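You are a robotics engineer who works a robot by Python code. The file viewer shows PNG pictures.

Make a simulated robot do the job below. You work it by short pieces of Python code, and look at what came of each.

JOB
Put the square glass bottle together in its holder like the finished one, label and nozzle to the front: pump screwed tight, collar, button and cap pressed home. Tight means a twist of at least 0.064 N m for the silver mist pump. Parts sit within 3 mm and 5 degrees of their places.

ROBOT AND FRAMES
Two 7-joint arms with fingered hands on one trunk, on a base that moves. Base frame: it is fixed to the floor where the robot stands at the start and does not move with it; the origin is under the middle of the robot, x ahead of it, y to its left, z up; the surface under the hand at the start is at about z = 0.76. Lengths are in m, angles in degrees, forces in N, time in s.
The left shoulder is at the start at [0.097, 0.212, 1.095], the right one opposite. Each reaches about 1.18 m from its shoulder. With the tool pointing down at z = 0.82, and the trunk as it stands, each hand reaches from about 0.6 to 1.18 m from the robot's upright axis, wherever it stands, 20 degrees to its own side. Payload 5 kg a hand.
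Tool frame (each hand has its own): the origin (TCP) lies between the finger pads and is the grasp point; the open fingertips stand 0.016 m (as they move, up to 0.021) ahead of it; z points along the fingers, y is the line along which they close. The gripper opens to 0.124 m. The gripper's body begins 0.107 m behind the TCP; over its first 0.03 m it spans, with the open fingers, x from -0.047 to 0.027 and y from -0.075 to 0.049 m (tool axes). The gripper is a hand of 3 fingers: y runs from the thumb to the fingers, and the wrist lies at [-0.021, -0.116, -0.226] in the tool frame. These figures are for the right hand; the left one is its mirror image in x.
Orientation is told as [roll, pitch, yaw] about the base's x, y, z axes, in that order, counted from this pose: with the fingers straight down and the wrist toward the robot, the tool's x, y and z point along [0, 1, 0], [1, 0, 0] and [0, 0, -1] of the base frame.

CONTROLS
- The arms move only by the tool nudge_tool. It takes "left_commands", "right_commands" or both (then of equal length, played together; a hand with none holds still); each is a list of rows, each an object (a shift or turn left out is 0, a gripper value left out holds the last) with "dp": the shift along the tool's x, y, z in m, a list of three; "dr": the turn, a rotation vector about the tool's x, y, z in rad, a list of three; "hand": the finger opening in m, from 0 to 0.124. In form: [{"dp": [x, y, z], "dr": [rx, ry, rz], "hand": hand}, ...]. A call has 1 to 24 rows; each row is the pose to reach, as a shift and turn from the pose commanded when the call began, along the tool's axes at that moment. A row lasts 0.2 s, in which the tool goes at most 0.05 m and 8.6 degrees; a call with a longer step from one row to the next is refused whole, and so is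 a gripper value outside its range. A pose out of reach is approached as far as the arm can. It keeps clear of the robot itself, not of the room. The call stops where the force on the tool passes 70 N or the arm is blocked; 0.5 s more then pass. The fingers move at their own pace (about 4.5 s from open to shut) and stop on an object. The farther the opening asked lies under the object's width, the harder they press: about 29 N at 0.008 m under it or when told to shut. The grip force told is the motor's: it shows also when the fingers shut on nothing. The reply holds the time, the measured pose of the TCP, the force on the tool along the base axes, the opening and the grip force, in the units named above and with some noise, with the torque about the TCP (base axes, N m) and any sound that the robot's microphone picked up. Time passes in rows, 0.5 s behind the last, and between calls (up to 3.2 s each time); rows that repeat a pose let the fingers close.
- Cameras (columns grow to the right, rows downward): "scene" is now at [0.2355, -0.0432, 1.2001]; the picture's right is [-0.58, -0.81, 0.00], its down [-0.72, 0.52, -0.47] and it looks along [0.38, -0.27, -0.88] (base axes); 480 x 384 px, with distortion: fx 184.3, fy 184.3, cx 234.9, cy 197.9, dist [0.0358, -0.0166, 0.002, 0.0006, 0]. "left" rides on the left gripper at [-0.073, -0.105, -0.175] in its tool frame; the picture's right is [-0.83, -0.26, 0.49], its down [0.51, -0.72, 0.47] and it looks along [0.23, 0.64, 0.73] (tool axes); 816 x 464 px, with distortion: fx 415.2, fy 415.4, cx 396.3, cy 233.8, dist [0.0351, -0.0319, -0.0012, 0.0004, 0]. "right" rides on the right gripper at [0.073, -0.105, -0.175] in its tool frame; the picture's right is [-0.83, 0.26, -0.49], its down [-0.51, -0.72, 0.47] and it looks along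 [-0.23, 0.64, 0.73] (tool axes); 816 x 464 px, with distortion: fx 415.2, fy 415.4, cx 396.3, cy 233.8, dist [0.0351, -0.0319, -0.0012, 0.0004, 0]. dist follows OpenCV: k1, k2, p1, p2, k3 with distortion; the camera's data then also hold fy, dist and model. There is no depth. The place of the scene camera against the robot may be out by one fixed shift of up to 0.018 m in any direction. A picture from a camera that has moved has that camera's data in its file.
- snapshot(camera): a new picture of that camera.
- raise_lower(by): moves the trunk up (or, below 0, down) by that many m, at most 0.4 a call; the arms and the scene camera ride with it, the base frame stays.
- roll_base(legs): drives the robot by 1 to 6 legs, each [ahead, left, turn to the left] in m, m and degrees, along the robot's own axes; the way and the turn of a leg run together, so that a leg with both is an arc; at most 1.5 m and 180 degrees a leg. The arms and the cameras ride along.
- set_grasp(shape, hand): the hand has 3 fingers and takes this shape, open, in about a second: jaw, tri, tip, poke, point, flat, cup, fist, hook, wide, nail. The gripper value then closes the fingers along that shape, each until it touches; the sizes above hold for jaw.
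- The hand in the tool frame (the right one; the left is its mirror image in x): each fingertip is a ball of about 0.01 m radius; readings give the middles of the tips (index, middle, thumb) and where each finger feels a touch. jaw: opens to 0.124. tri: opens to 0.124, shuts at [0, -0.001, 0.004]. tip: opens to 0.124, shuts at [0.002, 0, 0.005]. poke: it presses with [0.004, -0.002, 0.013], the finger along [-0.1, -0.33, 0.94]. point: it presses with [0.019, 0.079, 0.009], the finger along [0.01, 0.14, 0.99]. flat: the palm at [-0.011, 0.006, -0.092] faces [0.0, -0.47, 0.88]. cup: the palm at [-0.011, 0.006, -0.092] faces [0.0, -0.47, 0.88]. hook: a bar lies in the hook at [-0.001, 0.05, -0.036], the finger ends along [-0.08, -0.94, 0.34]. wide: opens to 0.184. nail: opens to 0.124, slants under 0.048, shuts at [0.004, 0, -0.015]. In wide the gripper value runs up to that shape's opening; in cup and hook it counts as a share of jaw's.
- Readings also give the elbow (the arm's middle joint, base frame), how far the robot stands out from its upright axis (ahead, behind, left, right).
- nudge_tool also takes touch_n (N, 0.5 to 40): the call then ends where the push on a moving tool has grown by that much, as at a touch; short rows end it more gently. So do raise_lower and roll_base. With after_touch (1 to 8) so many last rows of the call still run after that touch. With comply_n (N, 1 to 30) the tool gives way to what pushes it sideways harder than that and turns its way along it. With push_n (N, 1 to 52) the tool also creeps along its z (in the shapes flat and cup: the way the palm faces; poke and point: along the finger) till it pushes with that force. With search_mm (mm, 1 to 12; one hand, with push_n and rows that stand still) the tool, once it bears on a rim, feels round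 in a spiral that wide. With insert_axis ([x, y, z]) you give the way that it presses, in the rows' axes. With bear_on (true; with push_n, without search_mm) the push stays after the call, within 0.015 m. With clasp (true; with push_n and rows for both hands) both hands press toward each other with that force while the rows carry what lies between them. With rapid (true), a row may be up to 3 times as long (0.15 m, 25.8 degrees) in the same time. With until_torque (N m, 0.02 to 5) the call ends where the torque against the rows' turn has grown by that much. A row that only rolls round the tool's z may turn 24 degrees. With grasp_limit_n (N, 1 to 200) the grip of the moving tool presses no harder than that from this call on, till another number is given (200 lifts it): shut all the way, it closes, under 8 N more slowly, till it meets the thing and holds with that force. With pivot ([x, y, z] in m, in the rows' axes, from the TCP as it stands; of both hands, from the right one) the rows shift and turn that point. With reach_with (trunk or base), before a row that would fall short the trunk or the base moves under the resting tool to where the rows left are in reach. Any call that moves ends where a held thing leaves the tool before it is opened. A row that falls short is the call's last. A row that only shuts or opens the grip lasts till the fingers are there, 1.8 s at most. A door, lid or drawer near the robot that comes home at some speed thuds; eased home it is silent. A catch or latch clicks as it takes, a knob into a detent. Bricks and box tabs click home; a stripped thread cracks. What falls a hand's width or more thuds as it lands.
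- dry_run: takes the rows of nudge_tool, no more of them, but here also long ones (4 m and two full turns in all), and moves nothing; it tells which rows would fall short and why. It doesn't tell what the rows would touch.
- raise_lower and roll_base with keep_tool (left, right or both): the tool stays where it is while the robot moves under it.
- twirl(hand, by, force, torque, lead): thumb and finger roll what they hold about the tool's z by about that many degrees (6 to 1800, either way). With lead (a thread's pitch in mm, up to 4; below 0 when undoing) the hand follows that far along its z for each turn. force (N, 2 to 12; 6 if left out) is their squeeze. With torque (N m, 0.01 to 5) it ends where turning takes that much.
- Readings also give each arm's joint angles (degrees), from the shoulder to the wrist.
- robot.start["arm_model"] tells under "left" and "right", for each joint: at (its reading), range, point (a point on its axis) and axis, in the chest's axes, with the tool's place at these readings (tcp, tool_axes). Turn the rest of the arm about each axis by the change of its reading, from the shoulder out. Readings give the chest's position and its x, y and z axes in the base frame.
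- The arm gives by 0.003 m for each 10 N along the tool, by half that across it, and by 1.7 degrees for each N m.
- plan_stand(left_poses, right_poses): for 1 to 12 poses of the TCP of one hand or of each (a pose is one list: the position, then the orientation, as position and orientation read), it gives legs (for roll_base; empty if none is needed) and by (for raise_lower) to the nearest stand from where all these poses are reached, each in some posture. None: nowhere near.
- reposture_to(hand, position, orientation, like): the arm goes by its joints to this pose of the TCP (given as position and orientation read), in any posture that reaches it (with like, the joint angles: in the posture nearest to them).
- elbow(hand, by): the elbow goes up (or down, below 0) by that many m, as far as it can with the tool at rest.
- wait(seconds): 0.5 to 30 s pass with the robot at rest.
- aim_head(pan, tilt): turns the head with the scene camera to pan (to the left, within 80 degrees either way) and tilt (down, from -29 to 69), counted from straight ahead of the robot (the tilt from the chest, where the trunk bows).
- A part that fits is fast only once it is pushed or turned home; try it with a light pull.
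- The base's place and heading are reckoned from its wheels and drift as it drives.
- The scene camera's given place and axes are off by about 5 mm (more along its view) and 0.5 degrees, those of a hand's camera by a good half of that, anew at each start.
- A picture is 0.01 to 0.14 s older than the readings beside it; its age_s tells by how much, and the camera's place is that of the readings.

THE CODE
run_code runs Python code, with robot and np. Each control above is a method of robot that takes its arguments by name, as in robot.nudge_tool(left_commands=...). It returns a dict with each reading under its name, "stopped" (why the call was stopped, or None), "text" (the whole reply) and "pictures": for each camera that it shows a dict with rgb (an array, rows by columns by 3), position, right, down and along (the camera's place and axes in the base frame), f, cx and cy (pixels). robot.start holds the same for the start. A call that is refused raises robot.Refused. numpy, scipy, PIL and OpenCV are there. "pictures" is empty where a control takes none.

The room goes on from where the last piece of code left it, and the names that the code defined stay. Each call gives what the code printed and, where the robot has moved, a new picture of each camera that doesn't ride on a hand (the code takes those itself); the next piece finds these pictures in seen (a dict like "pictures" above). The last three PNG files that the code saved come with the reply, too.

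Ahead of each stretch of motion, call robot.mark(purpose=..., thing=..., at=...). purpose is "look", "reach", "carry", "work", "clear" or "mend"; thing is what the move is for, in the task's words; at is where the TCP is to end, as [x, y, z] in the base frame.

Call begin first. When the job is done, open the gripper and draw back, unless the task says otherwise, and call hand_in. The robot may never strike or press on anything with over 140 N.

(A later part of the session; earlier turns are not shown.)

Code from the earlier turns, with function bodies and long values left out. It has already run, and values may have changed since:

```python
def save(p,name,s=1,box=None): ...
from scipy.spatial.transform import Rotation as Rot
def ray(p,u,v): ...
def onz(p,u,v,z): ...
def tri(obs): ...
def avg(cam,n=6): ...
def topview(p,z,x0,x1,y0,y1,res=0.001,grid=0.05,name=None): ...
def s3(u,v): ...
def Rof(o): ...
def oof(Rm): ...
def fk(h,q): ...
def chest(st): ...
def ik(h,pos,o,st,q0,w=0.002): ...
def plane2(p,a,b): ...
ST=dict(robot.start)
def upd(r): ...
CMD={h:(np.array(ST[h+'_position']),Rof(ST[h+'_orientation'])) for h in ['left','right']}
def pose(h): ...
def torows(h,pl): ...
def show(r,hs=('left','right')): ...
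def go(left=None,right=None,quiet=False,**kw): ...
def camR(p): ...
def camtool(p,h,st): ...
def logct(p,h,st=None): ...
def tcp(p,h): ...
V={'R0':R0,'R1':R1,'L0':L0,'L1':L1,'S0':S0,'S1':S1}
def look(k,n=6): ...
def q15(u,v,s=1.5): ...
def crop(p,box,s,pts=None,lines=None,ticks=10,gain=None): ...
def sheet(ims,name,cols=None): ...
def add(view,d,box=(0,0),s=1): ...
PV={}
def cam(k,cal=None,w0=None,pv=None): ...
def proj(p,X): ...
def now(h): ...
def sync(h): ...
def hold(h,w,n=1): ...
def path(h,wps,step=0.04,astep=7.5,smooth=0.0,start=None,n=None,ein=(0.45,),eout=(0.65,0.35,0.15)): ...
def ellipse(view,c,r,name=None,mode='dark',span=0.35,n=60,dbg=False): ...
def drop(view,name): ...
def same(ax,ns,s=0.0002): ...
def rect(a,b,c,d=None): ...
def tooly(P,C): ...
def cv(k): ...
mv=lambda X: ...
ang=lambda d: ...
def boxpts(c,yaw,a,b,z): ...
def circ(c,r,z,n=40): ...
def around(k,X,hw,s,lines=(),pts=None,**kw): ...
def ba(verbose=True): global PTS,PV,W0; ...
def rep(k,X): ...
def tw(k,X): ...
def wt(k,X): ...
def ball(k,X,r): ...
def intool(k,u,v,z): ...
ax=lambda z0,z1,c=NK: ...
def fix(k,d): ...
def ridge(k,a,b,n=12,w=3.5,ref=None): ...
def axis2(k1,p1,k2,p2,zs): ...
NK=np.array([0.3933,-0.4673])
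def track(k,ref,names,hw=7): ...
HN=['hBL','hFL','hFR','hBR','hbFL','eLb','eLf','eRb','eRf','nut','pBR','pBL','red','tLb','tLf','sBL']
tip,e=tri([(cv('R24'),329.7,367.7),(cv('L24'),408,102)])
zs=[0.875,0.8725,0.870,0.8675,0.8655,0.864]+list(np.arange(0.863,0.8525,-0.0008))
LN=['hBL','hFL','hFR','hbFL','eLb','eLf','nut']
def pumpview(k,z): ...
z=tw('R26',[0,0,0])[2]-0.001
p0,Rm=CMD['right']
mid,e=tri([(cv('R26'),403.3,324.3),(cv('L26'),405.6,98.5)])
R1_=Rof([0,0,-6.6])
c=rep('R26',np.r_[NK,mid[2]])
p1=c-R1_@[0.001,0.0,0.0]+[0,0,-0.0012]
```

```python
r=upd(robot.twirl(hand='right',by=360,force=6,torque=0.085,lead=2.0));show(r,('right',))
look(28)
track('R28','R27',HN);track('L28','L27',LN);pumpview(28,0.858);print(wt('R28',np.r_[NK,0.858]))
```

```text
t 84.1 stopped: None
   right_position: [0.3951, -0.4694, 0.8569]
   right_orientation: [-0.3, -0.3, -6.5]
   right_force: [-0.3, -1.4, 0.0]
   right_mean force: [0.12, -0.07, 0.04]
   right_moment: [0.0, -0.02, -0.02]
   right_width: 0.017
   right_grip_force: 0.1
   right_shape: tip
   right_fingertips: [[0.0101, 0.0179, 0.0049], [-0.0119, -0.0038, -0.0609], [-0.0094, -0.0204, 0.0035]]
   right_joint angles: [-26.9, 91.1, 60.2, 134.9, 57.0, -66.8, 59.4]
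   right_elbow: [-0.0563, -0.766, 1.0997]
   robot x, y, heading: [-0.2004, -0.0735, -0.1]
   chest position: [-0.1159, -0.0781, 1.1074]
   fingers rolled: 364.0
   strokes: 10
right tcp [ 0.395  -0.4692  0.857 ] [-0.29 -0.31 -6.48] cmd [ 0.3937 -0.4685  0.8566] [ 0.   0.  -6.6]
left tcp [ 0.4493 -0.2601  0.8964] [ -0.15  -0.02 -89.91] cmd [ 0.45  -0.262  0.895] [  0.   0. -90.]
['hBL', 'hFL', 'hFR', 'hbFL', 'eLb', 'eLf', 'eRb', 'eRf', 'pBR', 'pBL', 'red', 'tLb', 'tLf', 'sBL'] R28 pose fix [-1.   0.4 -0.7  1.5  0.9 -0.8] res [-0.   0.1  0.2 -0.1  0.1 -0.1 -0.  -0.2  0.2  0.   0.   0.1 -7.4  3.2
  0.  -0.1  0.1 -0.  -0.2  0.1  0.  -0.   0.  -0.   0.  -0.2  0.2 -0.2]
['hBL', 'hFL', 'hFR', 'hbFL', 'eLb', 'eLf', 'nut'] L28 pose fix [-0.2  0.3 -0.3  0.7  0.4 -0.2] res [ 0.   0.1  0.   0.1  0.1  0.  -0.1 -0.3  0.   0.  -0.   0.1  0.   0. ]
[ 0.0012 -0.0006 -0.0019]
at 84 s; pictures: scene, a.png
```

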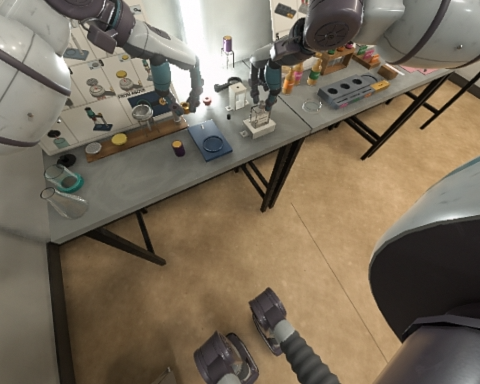

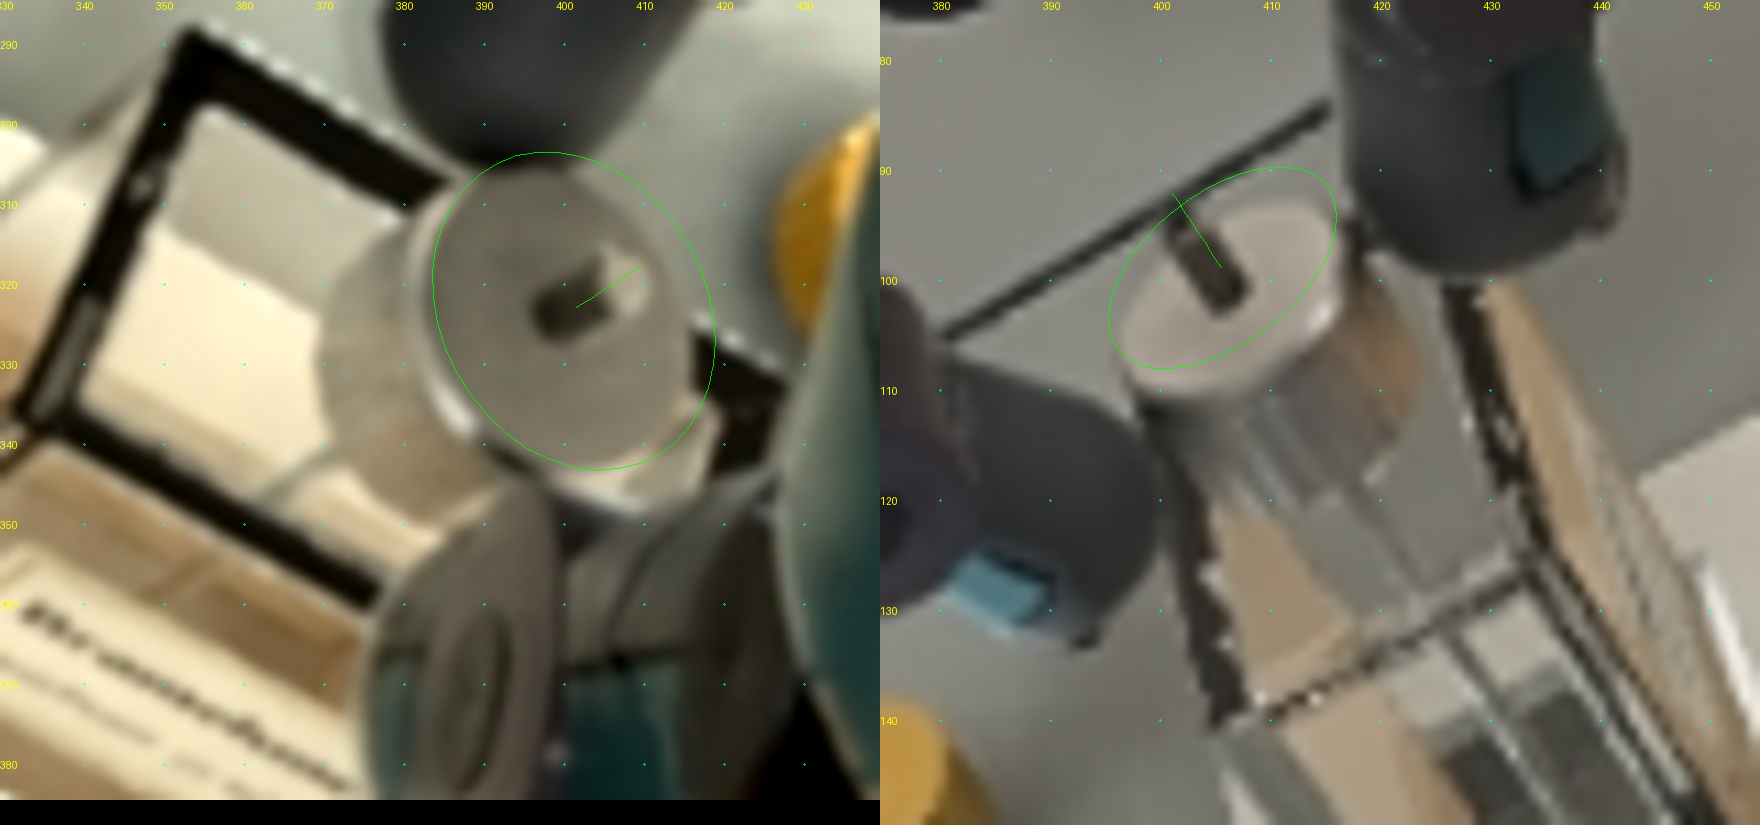

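```python
mid,e=tri([(cv('R28'),398.5,325),(cv('L28'),406.5,101.8)]);print('ring top',mid,e,wt('R28',mid))
r=upd(robot.twirl(hand='right',by=360,force=7,torque=0.085,lead=3.0));show(r,('right',))
look(29)
track('R29','R28',[n for n in HN if n!='eRb']);track('L29','L28',LN);pumpview(29,0.852);print(wt('R29',np.r_[NK,0.852]))
```

```text
ring top [ 0.3938 -0.4677  0.8544] [array([ 0.4, -0.4]), array([0.3, 0.1])] [ 0.0009 -0.      0.0017]
t 104.9 stopped: None
   right_position: [0.3948, -0.4695, 0.8568]
   right_orientation: [-0.3, -0.4, -6.5]
   right_force: [-0.3, -0.4, 0.2]
   right_mean force: [-0.03, 0.09, 0.38]
   right_moment: [-0.03, 0.02, -0.01]
   right_width: 0.0207
   right_grip_force: 0.0
   right_shape: tip
   right_fingertips: [[0.0092, 0.0196, 0.0045], [-0.0133, -0.0032, -0.0614], [-0.0066, -0.0211, 0.0024]]
   right_joint angles: [-26.8, 91.1, 60.1, 134.9, 57.0, -66.8, 59.4]
   right_elbow: [-0.055, -0.766, 1.1002]
   robot x, y, heading: [-0.2004, -0.0735, -0.1]
   chest position: [-0.1159, -0.0781, 1.1074]
   fingers rolled: 358.0
   strokes: 9
right tcp [ 0.3948 -0.4692  0.8569] [-0.29 -0.32 -6.49] cmd [ 0.3937 -0.4685  0.8566] [ 0.   0.  -6.6]
left tcp [ 0.4493 -0.2602  0.8964] [ -0.15  -0.02 -89.91] cmd [ 0.45  -0.262  0.895] [  0.   0. -90.]
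['hBL', 'hFL', 'hFR', 'hBR', 'hbFL', 'eLb', 'eLf', 'eRf', 'nut', 'pBR', 'pBL', 'red', 'tLb', 'tLf', 'sBL'] R29 pose fix [-1.1  0.4 -0.7  1.4  1.1 -1. ] res [ 0.1 -0.1 -0.  -0.  -0.   0.1 -0.4  0.1  0.1  0.  -0.  -0.   0.2 -0.1
 -0.   0.1  0.   0.4 -0.2  0.   0.1 -0.1 -0.1 -0.1 -0.1 -0.1  0.   0.1
  0.  -0.1]
['hBL', 'hFL', 'hFR', 'hbFL', 'eLb', 'eLf', 'nut'] L29 pose fix [-0.3  0.4 -0.3  0.8  0.3 -0.3] res [ 0.  -0.   0.   0.   0.   0.   0.   0.   0.   0.   0.1  0.  -0.  -0. ]
[ 0.0014 -0.0004  0.004 ]
at 105 s; pictures: scene, a.png
```

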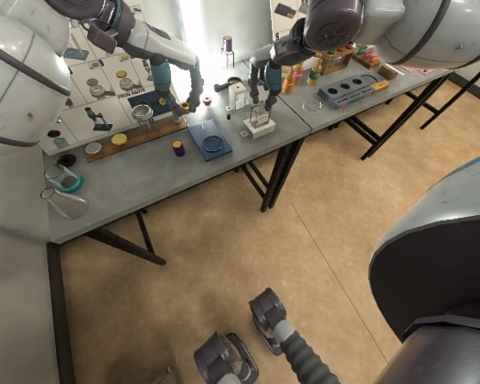

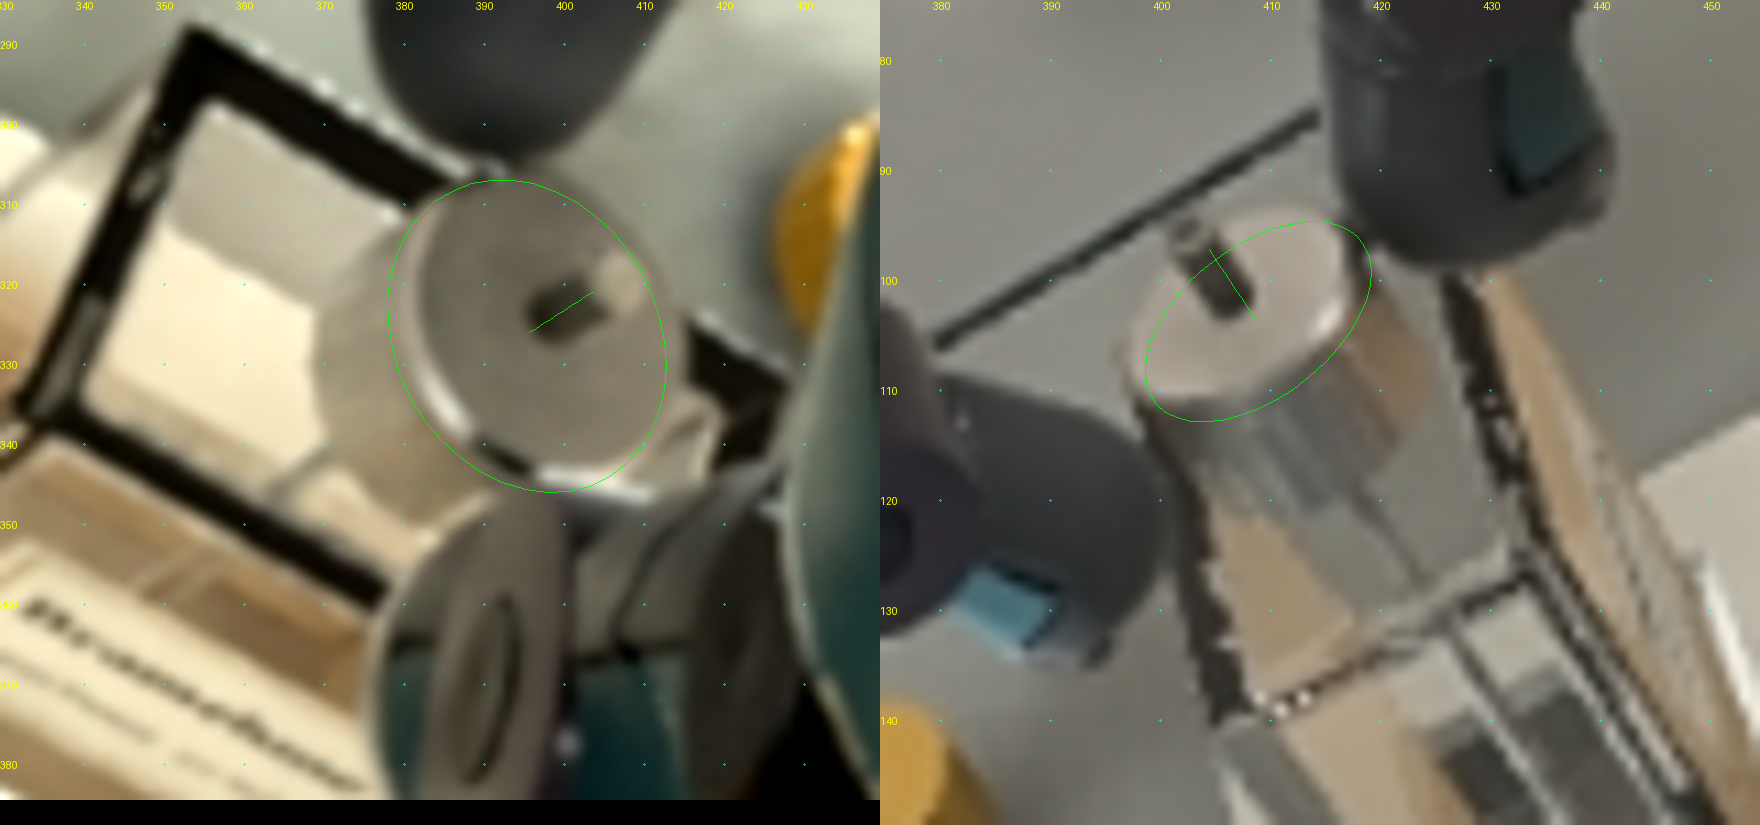

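```python
print(r['text']);print([k for k in r.keys() if not k.startswith(('left','right'))])
mid,e=tri([(cv('R29'),398,325),(cv('L29'),407,102)]);print('ring top',mid,e,wt('R29',mid))
V['L29b']=avg('left',20);PV['L29b']=PV['L29'];V['R29b']=avg('right',20);PV['R29b']=PV['R29'];V['S29b']=avg('scene',30)
sheet([crop(V[k],(388,85,438,135),11,gain=True) for k in('L27','L28','L29b')]+[crop(V[k],(360,295,428,363),8,gain=True) for k in('R27','R28','R29b')],'a.png',3)
sheet([crop(V[k],(243,85,279,125),14,gain=True,ticks=0) for k in('S16','S27','S29b')],'b.png')
print(PTS['fin'],PTS['cap'],PTS['collar'],PTS['hbFL'],PTS['b2A'])
```

```text
t: 104.9
left_position: [0.449, -0.2602, 0.8964]
left_orientation: [-0.2, 0.0, -89.9]
left_force: [0.3, 0.2, -0.5]
left_mean force: [-0.02, -0.03, -0.1]
left_moment: [-0.02, 0.01, -0.01]
left_width: 0.0137
left_grip_force: 15.2
left_shape: jaw
left_fingertips: [[-0.0075, 0.012, 0.0043], [0.0159, 0.0182, 0.0054], [-0.0009, -0.0187, 0.0024]]
left_touch: [[-0.0032, 0.0071, 0.0039], [0.0127, 0.0119, 0.0037], [0.0013, -0.0117, 0.0035]]
left_joint angles: [104.9, 16.6, -61.5, 101.6, 81.8, -78.7, -12.6]
left_elbow: [0.3422, 0.2403, 0.9462]
right_position: [0.3948, -0.4695, 0.8568]
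right_orientation: [-0.3, -0.4, -6.5]
right_force: [-0.3, -0.4, 0.2]
right_mean force: [-0.03, 0.09, 0.38]
right_moment: [-0.03, 0.02, -0.01]
right_width: 0.0207
right_grip_force: 0.0
right_shape: tip
right_fingertips: [[0.0092, 0.0196, 0.0045], [-0.0133, -0.0032, -0.0614], [-0.0066, -0.0211, 0.0024]]
right_joint angles: [-26.8, 91.1, 60.1, 134.9, 57.0, -66.8, 59.4]
right_elbow: [-0.055, -0.766, 1.1002]
trunk travel left (down, up): [-0.285, 0.279]
robot x, y, heading: [-0.2004, -0.0735, -0.1]
stands out: [0.729, 0.296, 0.4, 0.771]
chest position: [-0.1159, -0.0781, 1.1074]
chest axes: [[0.8122, -0.0002, -0.5833], [0.0002, 1.0, 0.0], [0.5833, -0.0001, 0.8122]]
head pan, tilt: [-35.6, 62.2]
fingers rolled: 358.0
strokes: 9
['stopped', 'text', 't', 'trunk travel left (down, up)', 'robot x, y, heading', 'stands out', 'chest position', 'chest axes', 'head pan, tilt', 'fingers rolled', 'strokes', 'pictures']
ring top [ 0.3936 -0.4677  0.854 ] [array([ 0.4, -0.4]), array([0.3, 0. ])] [ 0.001 -0.     0.002]
[ 0.7293 -0.5793  0.8685] [ 0.4532 -0.2065  0.7973] [ 0.4843 -0.1178  0.7769] [ 0.3674 -0.4219  0.759 ] [ 0.504  -0.0258  0.831 ]
at 105 s; pictures: a.png, b.png
```

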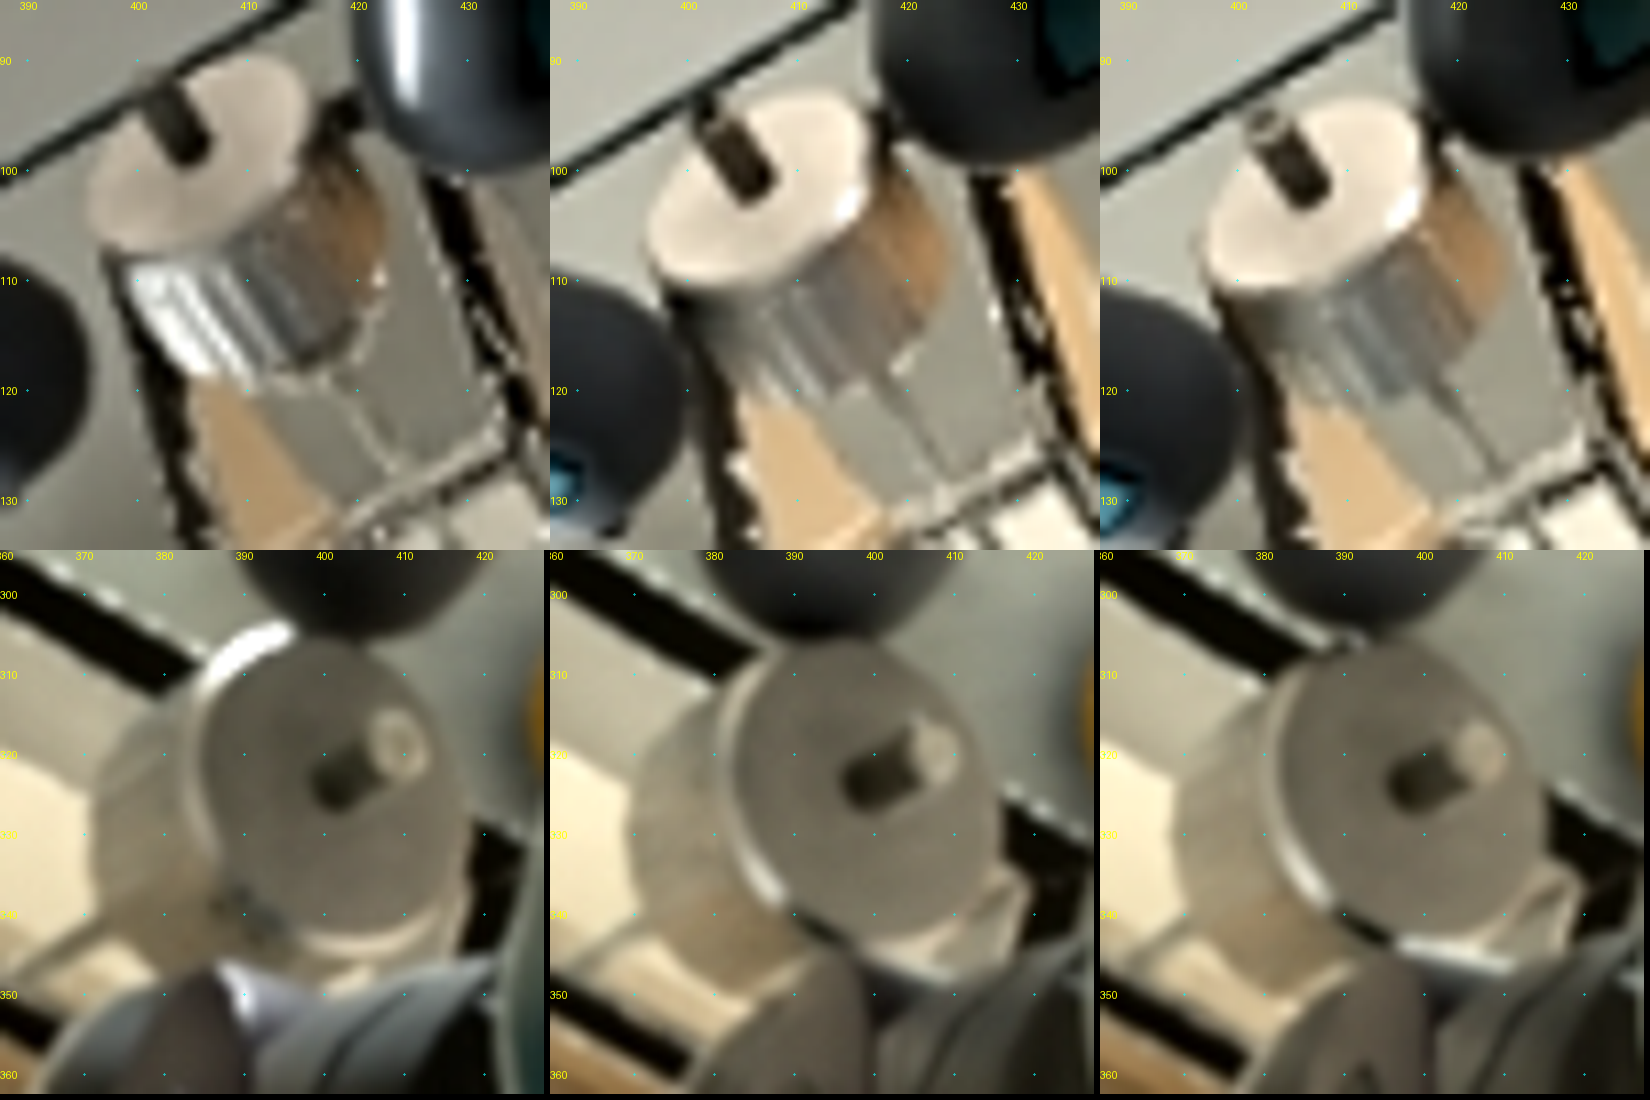

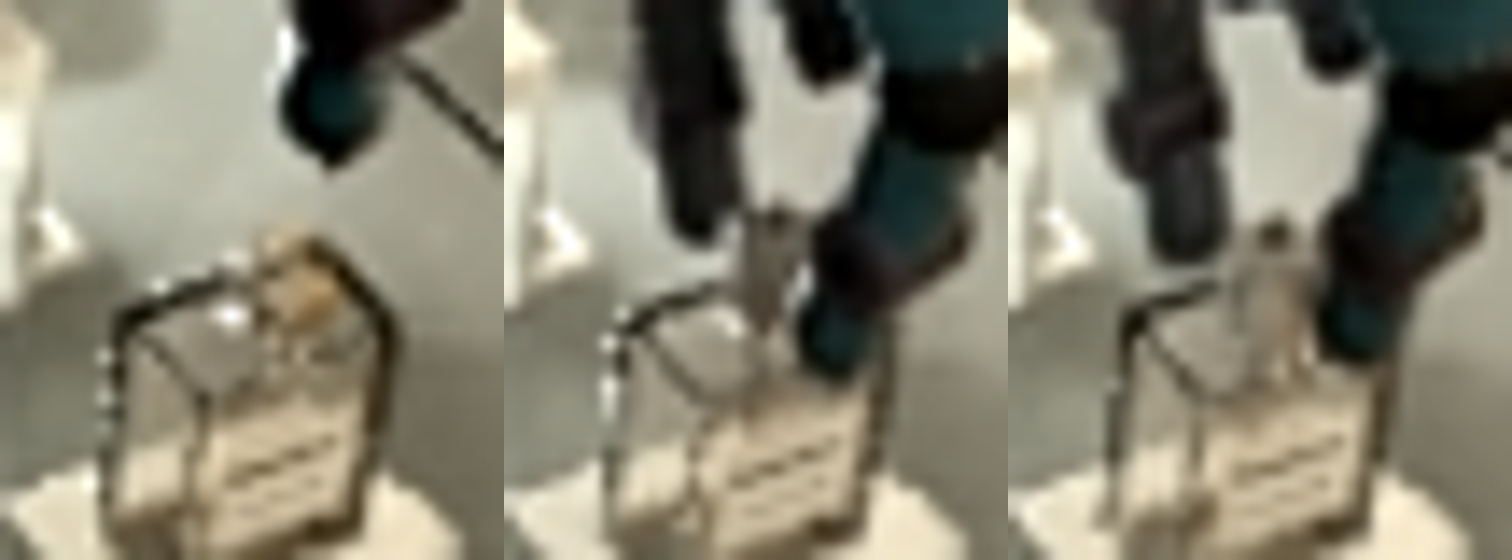

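```python
sync('right');p0,Rm=CMD['right'];o=oof(Rm)
r=go(right=path('right',[(p0+[0,0.0002,-0.003],o+[0,0,-12],0.026)],n=3,ein=(),eout=(0.4,)))
look(30)
HN2=[n for n in HN if n!='eRb']
track('R30','R29',HN2);track('L30','L29',LN);pumpview(30,0.854);print(wt('R30',mid),tw('R30',[0,0,0]))
```

```text
t 106.0 stopped: None
   right_position: [0.3942, -0.4687, 0.8539]
   right_orientation: [0.0, -0.2, -18.6]
   right_force: [-0.3, -0.5, -0.6]
   right_moment: [-0.01, 0.01, -0.02]
   right_width: 0.0258
   right_grip_force: 0.1
   right_shape: tip
   right_fingertips: [[0.0016, 0.0234, 0.0055], [-0.0137, -0.0038, -0.0571], [0.0002, -0.0235, 0.0031]]
   right_joint angles: [-26.9, 94.1, 59.1, 136.1, 52.9, -73.8, 74.6]
   right_elbow: [-0.0375, -0.7635, 1.1079]
   right joints allow a turn about the tool's z of: [90.0, -240.0]
   robot x, y, heading: [-0.2005, -0.0735, -0.1]
   chest position: [-0.1159, -0.0781, 1.1074]
right tcp [ 0.3947 -0.4683  0.854 ] [  0.18  -0.35 -18.47] cmd [ 0.3948 -0.469   0.8539] [ -0.29  -0.32 -18.49]
left tcp [ 0.4492 -0.2601  0.8965] [ -0.14  -0.01 -89.91] cmd [ 0.45  -0.262  0.895] [  0.   0. -90.]
['hBL', 'hFL', 'hFR', 'hbFL', 'eLb', 'eLf', 'pBR', 'pBL', 'red', 'tLb', 'tLf', 'sBL'] R30 pose fix [-0.7  0.5 -0.5  0.1  1.  -1.5] res [ 0.2 -0.1  0.  -0.   0.2  0.4 -1.8 -0.8 -0.2 -0.   0.2  0.1  0.1  0.2
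 -0.1  0.3 -0.1  0.3  0.   0.1  0.1 -0.3  0.4 -0.1]
['hBL', 'hFL', 'hFR', 'hbFL', 'eLb', 'eLf', 'nut'] L30 pose fix [-0.2  0.3 -0.4  0.8  0.3 -0.2] res [ 0.1  0.   0.   0.   0.1  0.  -0.1 -0.  -0.  -0.   0.  -0.   0.   0. ]
[ 0.0001 -0.0001 -0.0005] [ 0.3937 -0.4679  0.8535]
at 106 s; pictures: scene, a.png
```

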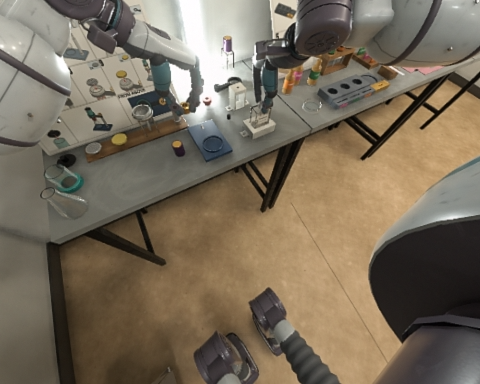

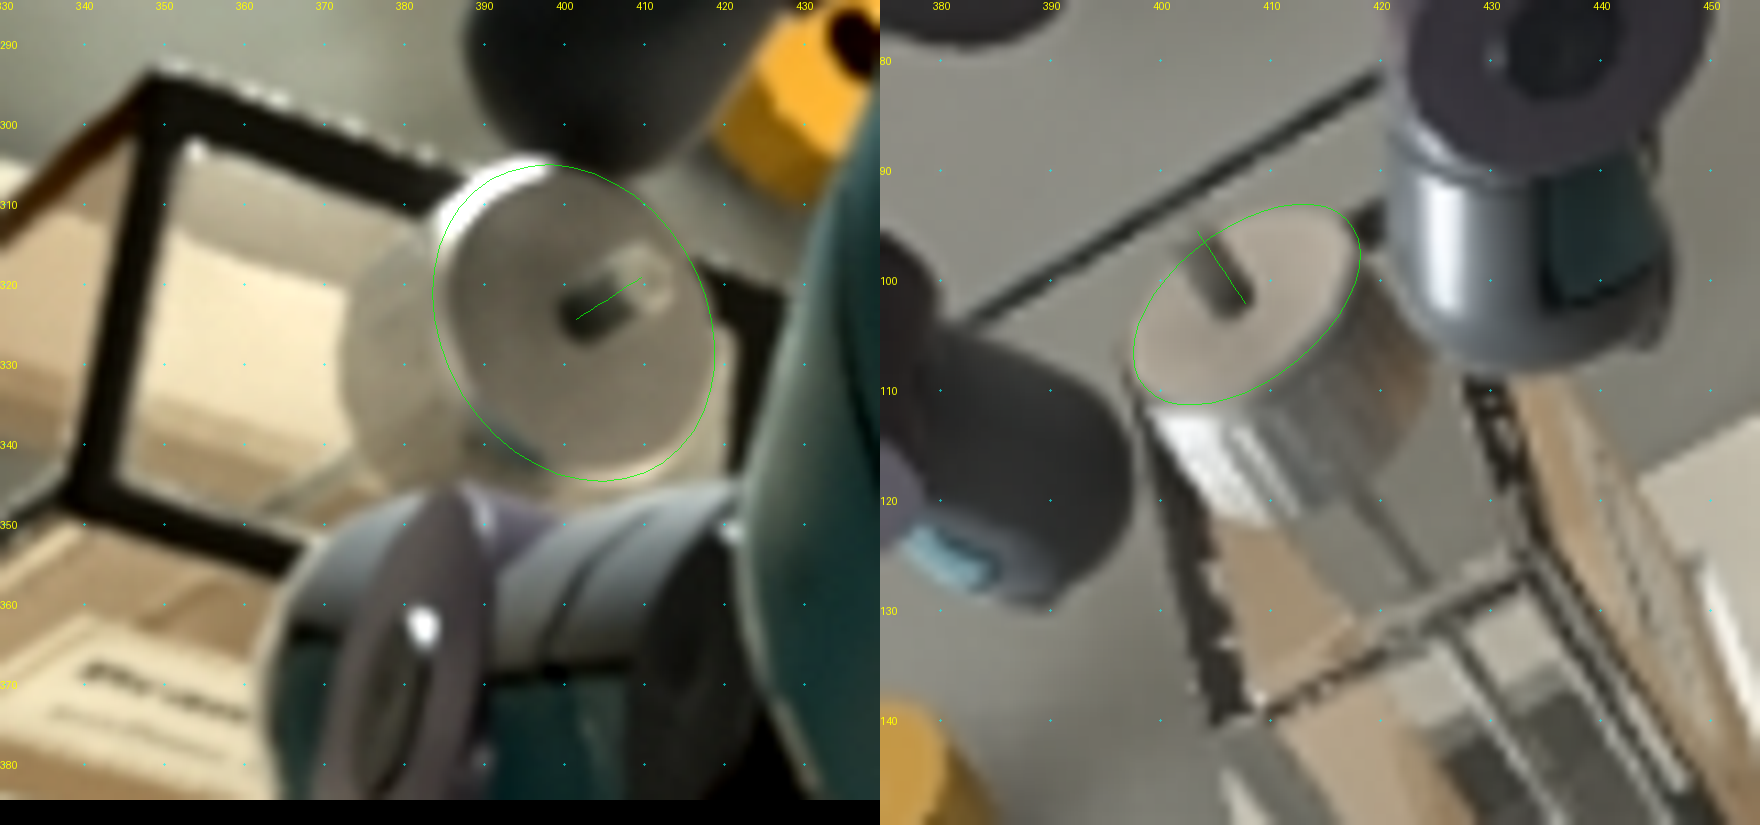

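```python
r=go(right=hold('right',0.0,2),grasp_limit_n=16)
p0,Rm=CMD['right']
rows=[(p0,Rm@Rot.from_rotvec([0,0,np.radians(1.2*(i+1))]).as_matrix(),None) for i in range(20)]
if ST['right_grip_force']>8:
    r=go(right=rows,until_torque=0.095)
look(31)
track('R31','R30',HN2);track('L31','L30',LN);pumpview(31,0.854);print(wt('R31',mid),tw('R31',[0,0,0]))
```

```text
t 107.5 stopped: None
   right_position: [0.3943, -0.4687, 0.8534]
   right_orientation: [0.0, -0.2, -18.5]
   right_force: [-0.8, 0.5, -0.2]
   right_mean force: [0.08, 0.02, 0.1]
   right_moment: [0.01, -0.02, -0.02]
   right_width: 0.0186
   right_grip_force: 7.1
   right_shape: tip
   right_fingertips: [[0.0033, 0.0169, 0.0055], [-0.0121, -0.0049, -0.0672], [-0.0003, -0.0187, 0.0032]]
   right_touch: [[0.0005, 0.0103, 0.0045], -, [-0.0021, -0.0119, 0.0026]]
   right_joint angles: [-26.9, 94.1, 59.1, 136.1, 52.8, -73.8, 74.6]
   right_elbow: [-0.0375, -0.7635, 1.1079]
   right joints allow a turn about the tool's z of: [90.0, -240.0]
   robot x, y, heading: [-0.2005, -0.0735, -0.1]
   chest position: [-0.1158, -0.0781, 1.1074]
right tcp [ 0.3954 -0.4688  0.8534] [ -0.08  -0.28 -18.29] cmd [ 0.3948 -0.469   0.8539] [ -0.29  -0.32 -18.49]
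left tcp [ 0.4492 -0.2602  0.8964] [ -0.16  -0.01 -89.91] cmd [ 0.45  -0.262  0.895] [  0.   0. -90.]
['hBL', 'hFL', 'hFR', 'hBR', 'hbFL', 'eLb', 'eLf', 'pBR', 'pBL', 'red', 'tLb', 'tLf', 'sBL'] R31 pose fix [-1.3  0.7 -0.   2.9 -0.4 -2.6] res [ 0.1  0.1 -0.1  0.2 -0.1  0.3 -1.4 -0.3  0.   0.  -0.   0.   0.1 -0.1
  0.2  0.  -0.1 -0.3  0.2 -0.1  0.1 -0.   0.   0.2  0.3  0. ]
['hBL', 'hFL', 'hFR', 'hbFL', 'eLb', 'eLf', 'nut'] L31 pose fix [-0.2  0.4 -0.3  0.8  0.2 -0.2] res [-0.  -0.1  0.  -0.  -0.   0.1  0.1  0.1  0.  -0.   0.  -0.  -0.  -0. ]
[-0.     -0.0003 -0.0009] [ 0.3939 -0.4678  0.8531]
at 108 s; pictures: scene, a.png
```

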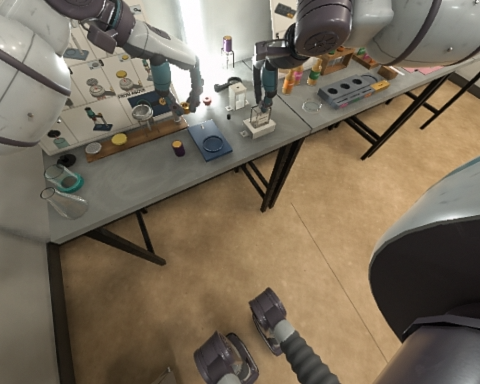

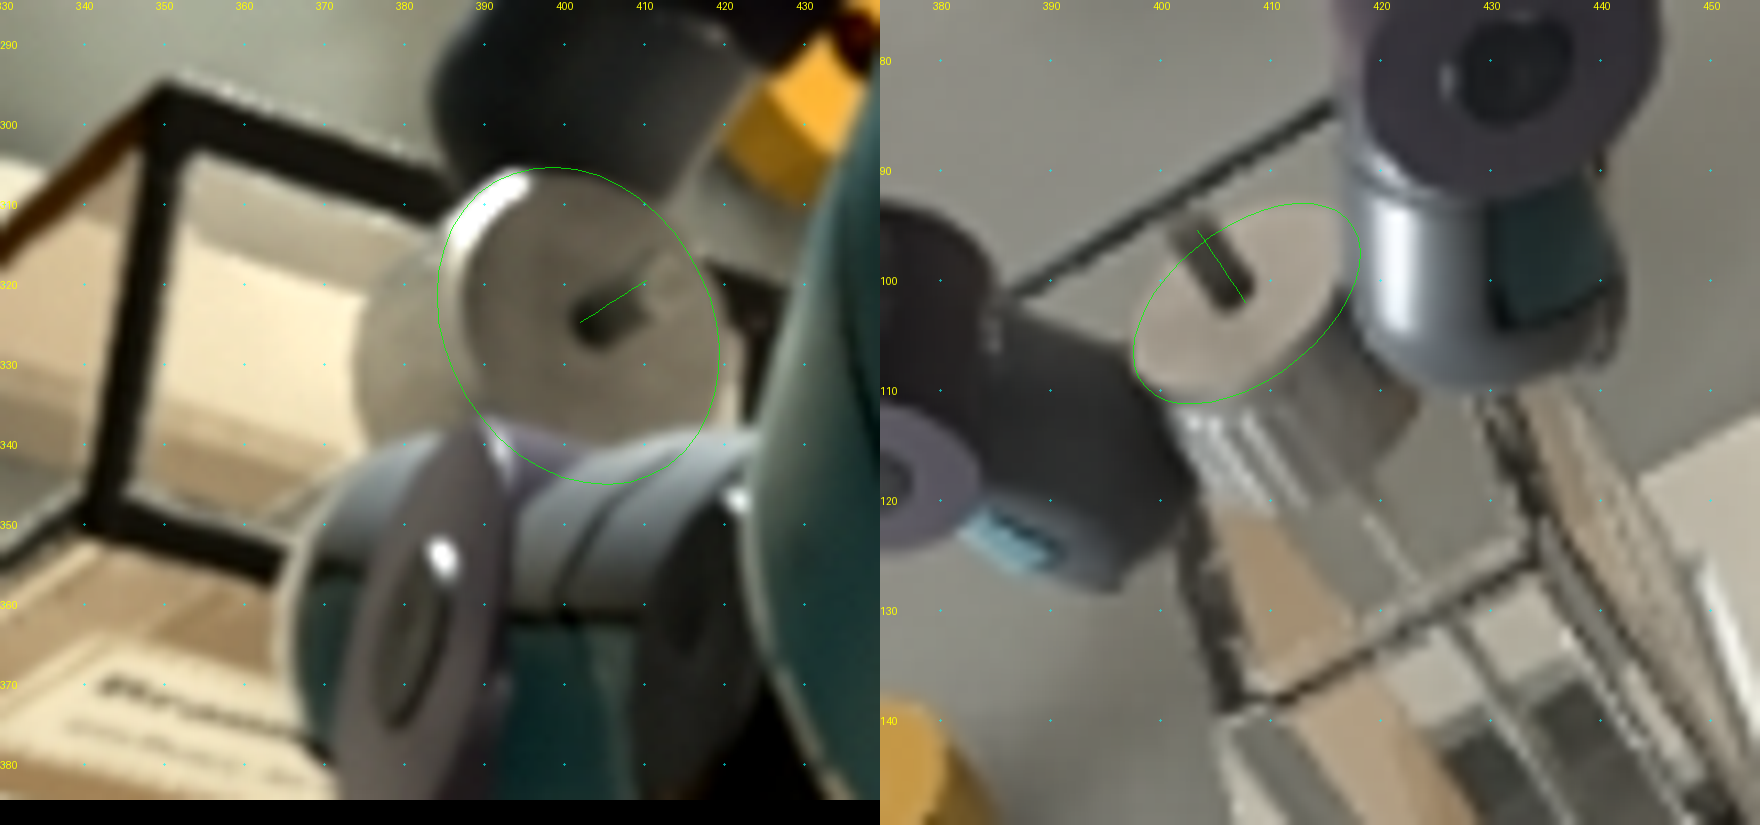

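```python
p0,Rm=CMD['right']
rows=[(p0,Rm@Rot.from_rotvec([0,0,np.radians(1.2*(i+1))]).as_matrix(),0.0) for i in range(20)]
r=go(right=rows,until_torque=0.095,grasp_limit_n=16)
look(32)
track('R32','R31',HN2);track('L32','L31',LN);pumpview(32,0.854);print(wt('R32',mid),tw('R32',[0,0,0]))
```

```text
t 110.0 stopped: stopped in row 9 (right hand): the torque grew by the amount asked; the commanded pose is now the measured one
   right_position: [0.3963, -0.4691, 0.8542]
   right_orientation: [0.1, -0.5, -28.1]
   right_force: [0.2, -0.3, -0.1]
   right_moment: [-0.03, -0.09, 0.14]
   right_width: 0.0176
   right_grip_force: 16.2
   right_shape: tip
   right_fingertips: [[0.0033, 0.0169, 0.0055], [-0.0115, -0.0027, -0.071], [-0.0003, -0.0187, 0.0032]]
   right_touch: [[-0.0016, 0.0139, 0.0108], -, [-0.0015, -0.0109, 0.0026]]
   right_joint angles: [-27.0, 97.1, 58.4, 136.6, 51.4, -80.1, 86.2]
   right_elbow: [-0.013, -0.7616, 1.1197]
   right joints allow a turn about the tool's z of: [80.0, -250.0]
   robot x, y, heading: [-0.2005, -0.0735, -0.1]
   chest position: [-0.1158, -0.0781, 1.1074]
   stopped in row 9 (right hand): the torque grew by the amount asked; the commanded pose is now the measured one
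right tcp [ 0.3949 -0.469   0.8541] [  0.12  -0.43 -28.17] cmd [ 0.3963 -0.4691  0.8542] [  0.1  -0.5 -28.1]
left tcp [ 0.4493 -0.2601  0.8964] [ -0.16  -0.02 -89.91] cmd [ 0.45  -0.262  0.895] [  0.   0. -90.]
['hBL', 'hFL', 'hFR', 'hbFL', 'eLb', 'eLf', 'pBR', 'red', 'tLb', 'tLf', 'sBL'] R32 pose fix [-0.2  0.8 -0.6  1.4 -0.2 -1.3] res [-0.2 -0.2  0.   1.1 -0.1  0.1 -0.2 -1.4 -0.   0.1  0.1  0.1  0.2 -0.2
 -0.   0.2 -0.1  0.1 -0.  -0.3  0.2  0.1]
['hBL', 'hFL', 'hFR', 'hbFL', 'eLb', 'eLf', 'nut'] L32 pose fix [-0.2  0.3 -0.3  0.7  0.3 -0.3] res [ 0.   0.   0.  -0.   0.1  0.  -0.1 -0.   0.   0.   0.   0.   0.1  0. ]
[-0.0001 -0.001  -0.0007] [ 0.3946 -0.4681  0.8533]
at 110 s; pictures: scene, a.png
```

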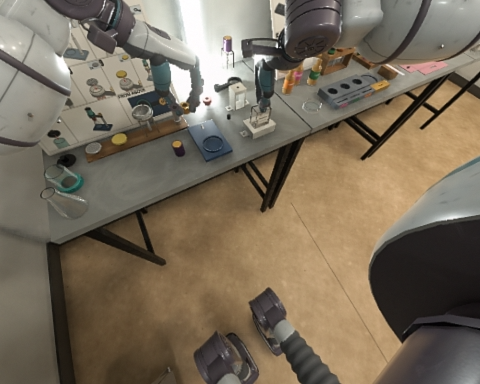

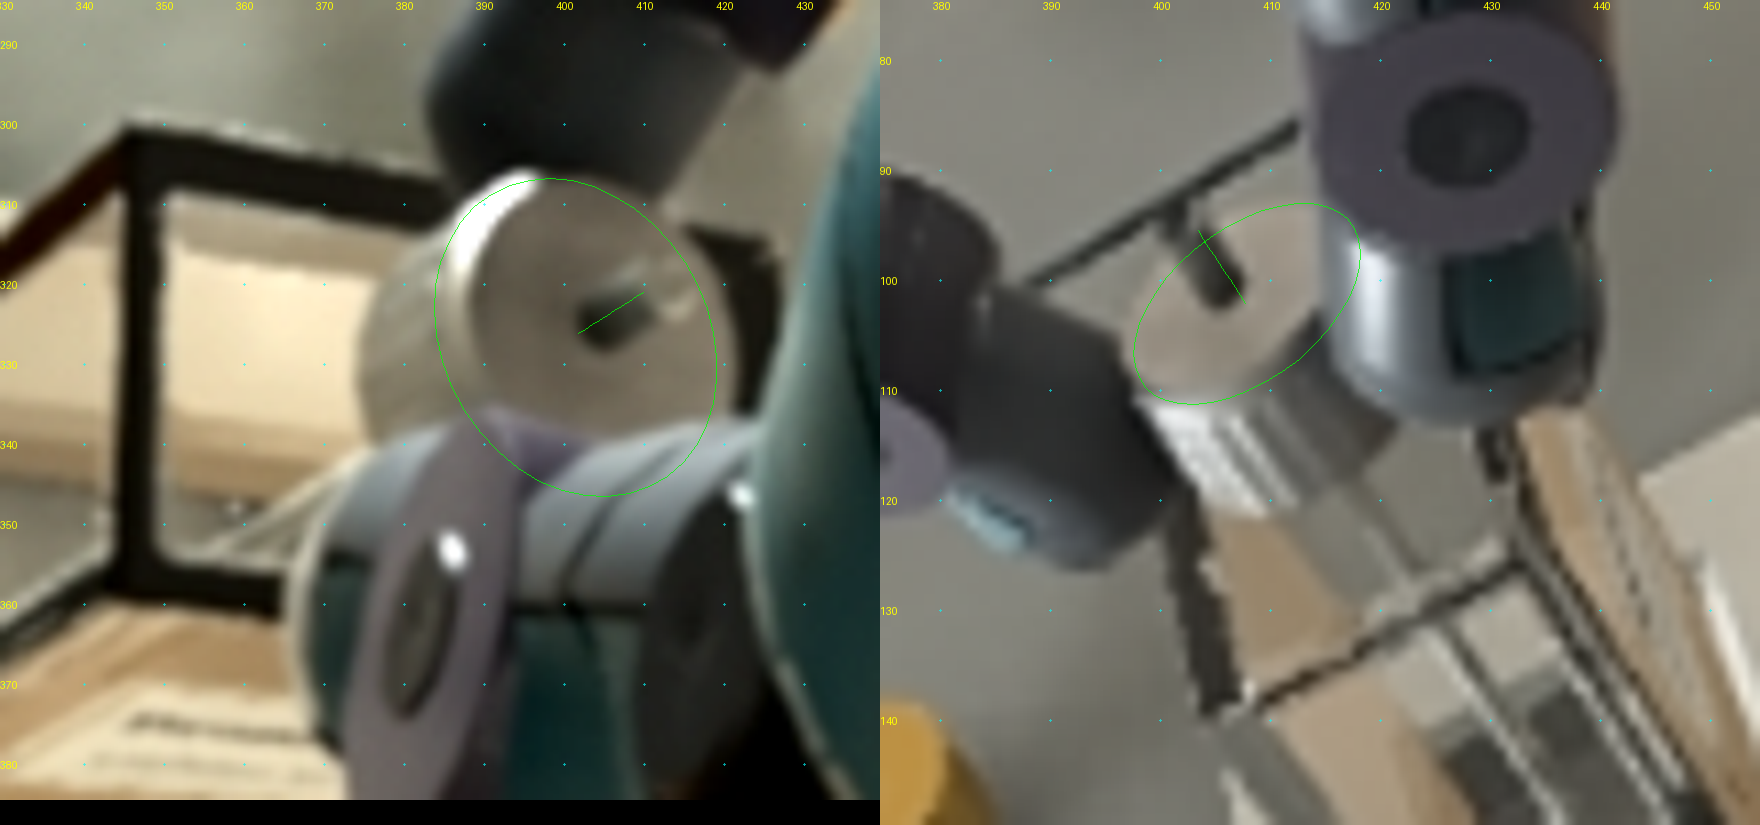

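```python
sync('right');p0,Rm=CMD['right']
R1_=Rof([0,-2,8]);PC=np.array([0.3936,-0.4677,0.854]);c=rep('R32',PC)
p1=c-R1_@[0.0008,-0.0003,0.0007];print(p0,p1)
r=go(right=hold('right',0.026)+path('right',[(p0+[0,0,0.0015],Rof([0,-1,-22]),0.026),(p1,R1_,0.026)],ein=(),eout=(0.6,0.25)))
look(33)
track('R33','R27',HN2);track('L33','L32',LN);pumpview(33,0.854);print(wt('R33',PC),tw('R33',[0,0,0]))
```

```text
[ 0.3949 -0.469   0.8541] [ 0.3943 -0.4694  0.8555]
t 112.7 stopped: None
   right_position: [0.3946, -0.4691, 0.855]
   right_orientation: [-0.1, -1.9, 7.9]
   right_force: [0.6, -0.5, 0.0]
   right_moment: [-0.01, 0.02, 0.02]
   right_width: 0.0274
   right_grip_force: 0.0
   right_shape: tip
   right_fingertips: [[0.0018, 0.0229, 0.0052], [-0.0132, -0.0033, -0.0569], [0.0003, -0.0229, 0.0038]]
   right_joint angles: [-23.8, 87.6, 57.4, 132.9, 63.7, -57.6, 40.2]
   right_elbow: [-0.082, -0.7682, 1.0852]
   right joints allow a turn about the tool's z of: [120.0, -210.0]
   robot x, y, heading: [-0.2005, -0.0735, -0.1]
   chest position: [-0.116, -0.0782, 1.1074]
right tcp [ 0.3935 -0.4677  0.8553] [-0.02 -2.02  7.85] cmd [ 0.3943 -0.4694  0.8555] [ 0. -2.  8.]
left tcp [ 0.4491 -0.2601  0.8964] [ -0.15  -0.02 -89.9 ] cmd [ 0.45  -0.262  0.895] [  0.   0. -90.]
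['hBL', 'hbFL', 'eLb', 'eLf', 'eRf', 'pBL', 'red', 'tLb', 'tLf', 'sBL'] R33 pose fix [ 0.1 -1.  -0.4 -1.1 -0.1  0.3] res [-0.2  0.   1.1  1.  -0.1 -0.1 -0.1 -0.1 -0.2  0.1  1.  -0.1 -0.1 -0.1
 -0.1 -0.1 -0.1  0.1 -0.5 -0.9]
['hBL', 'hFL', 'hFR', 'hbFL', 'eLb', 'eLf', 'nut'] L33 pose fix [-0.2  0.3 -0.3  0.7  0.3 -0.2] res [-0.   0.   0.  -0.  -0.1  0.   0.2  0.1 -0.  -0.1 -0.1 -0.   0.   0. ]
[0.0011 0.0001 0.0011] [ 0.3936 -0.4688  0.855 ]
at 113 s; pictures: scene, a.png
```

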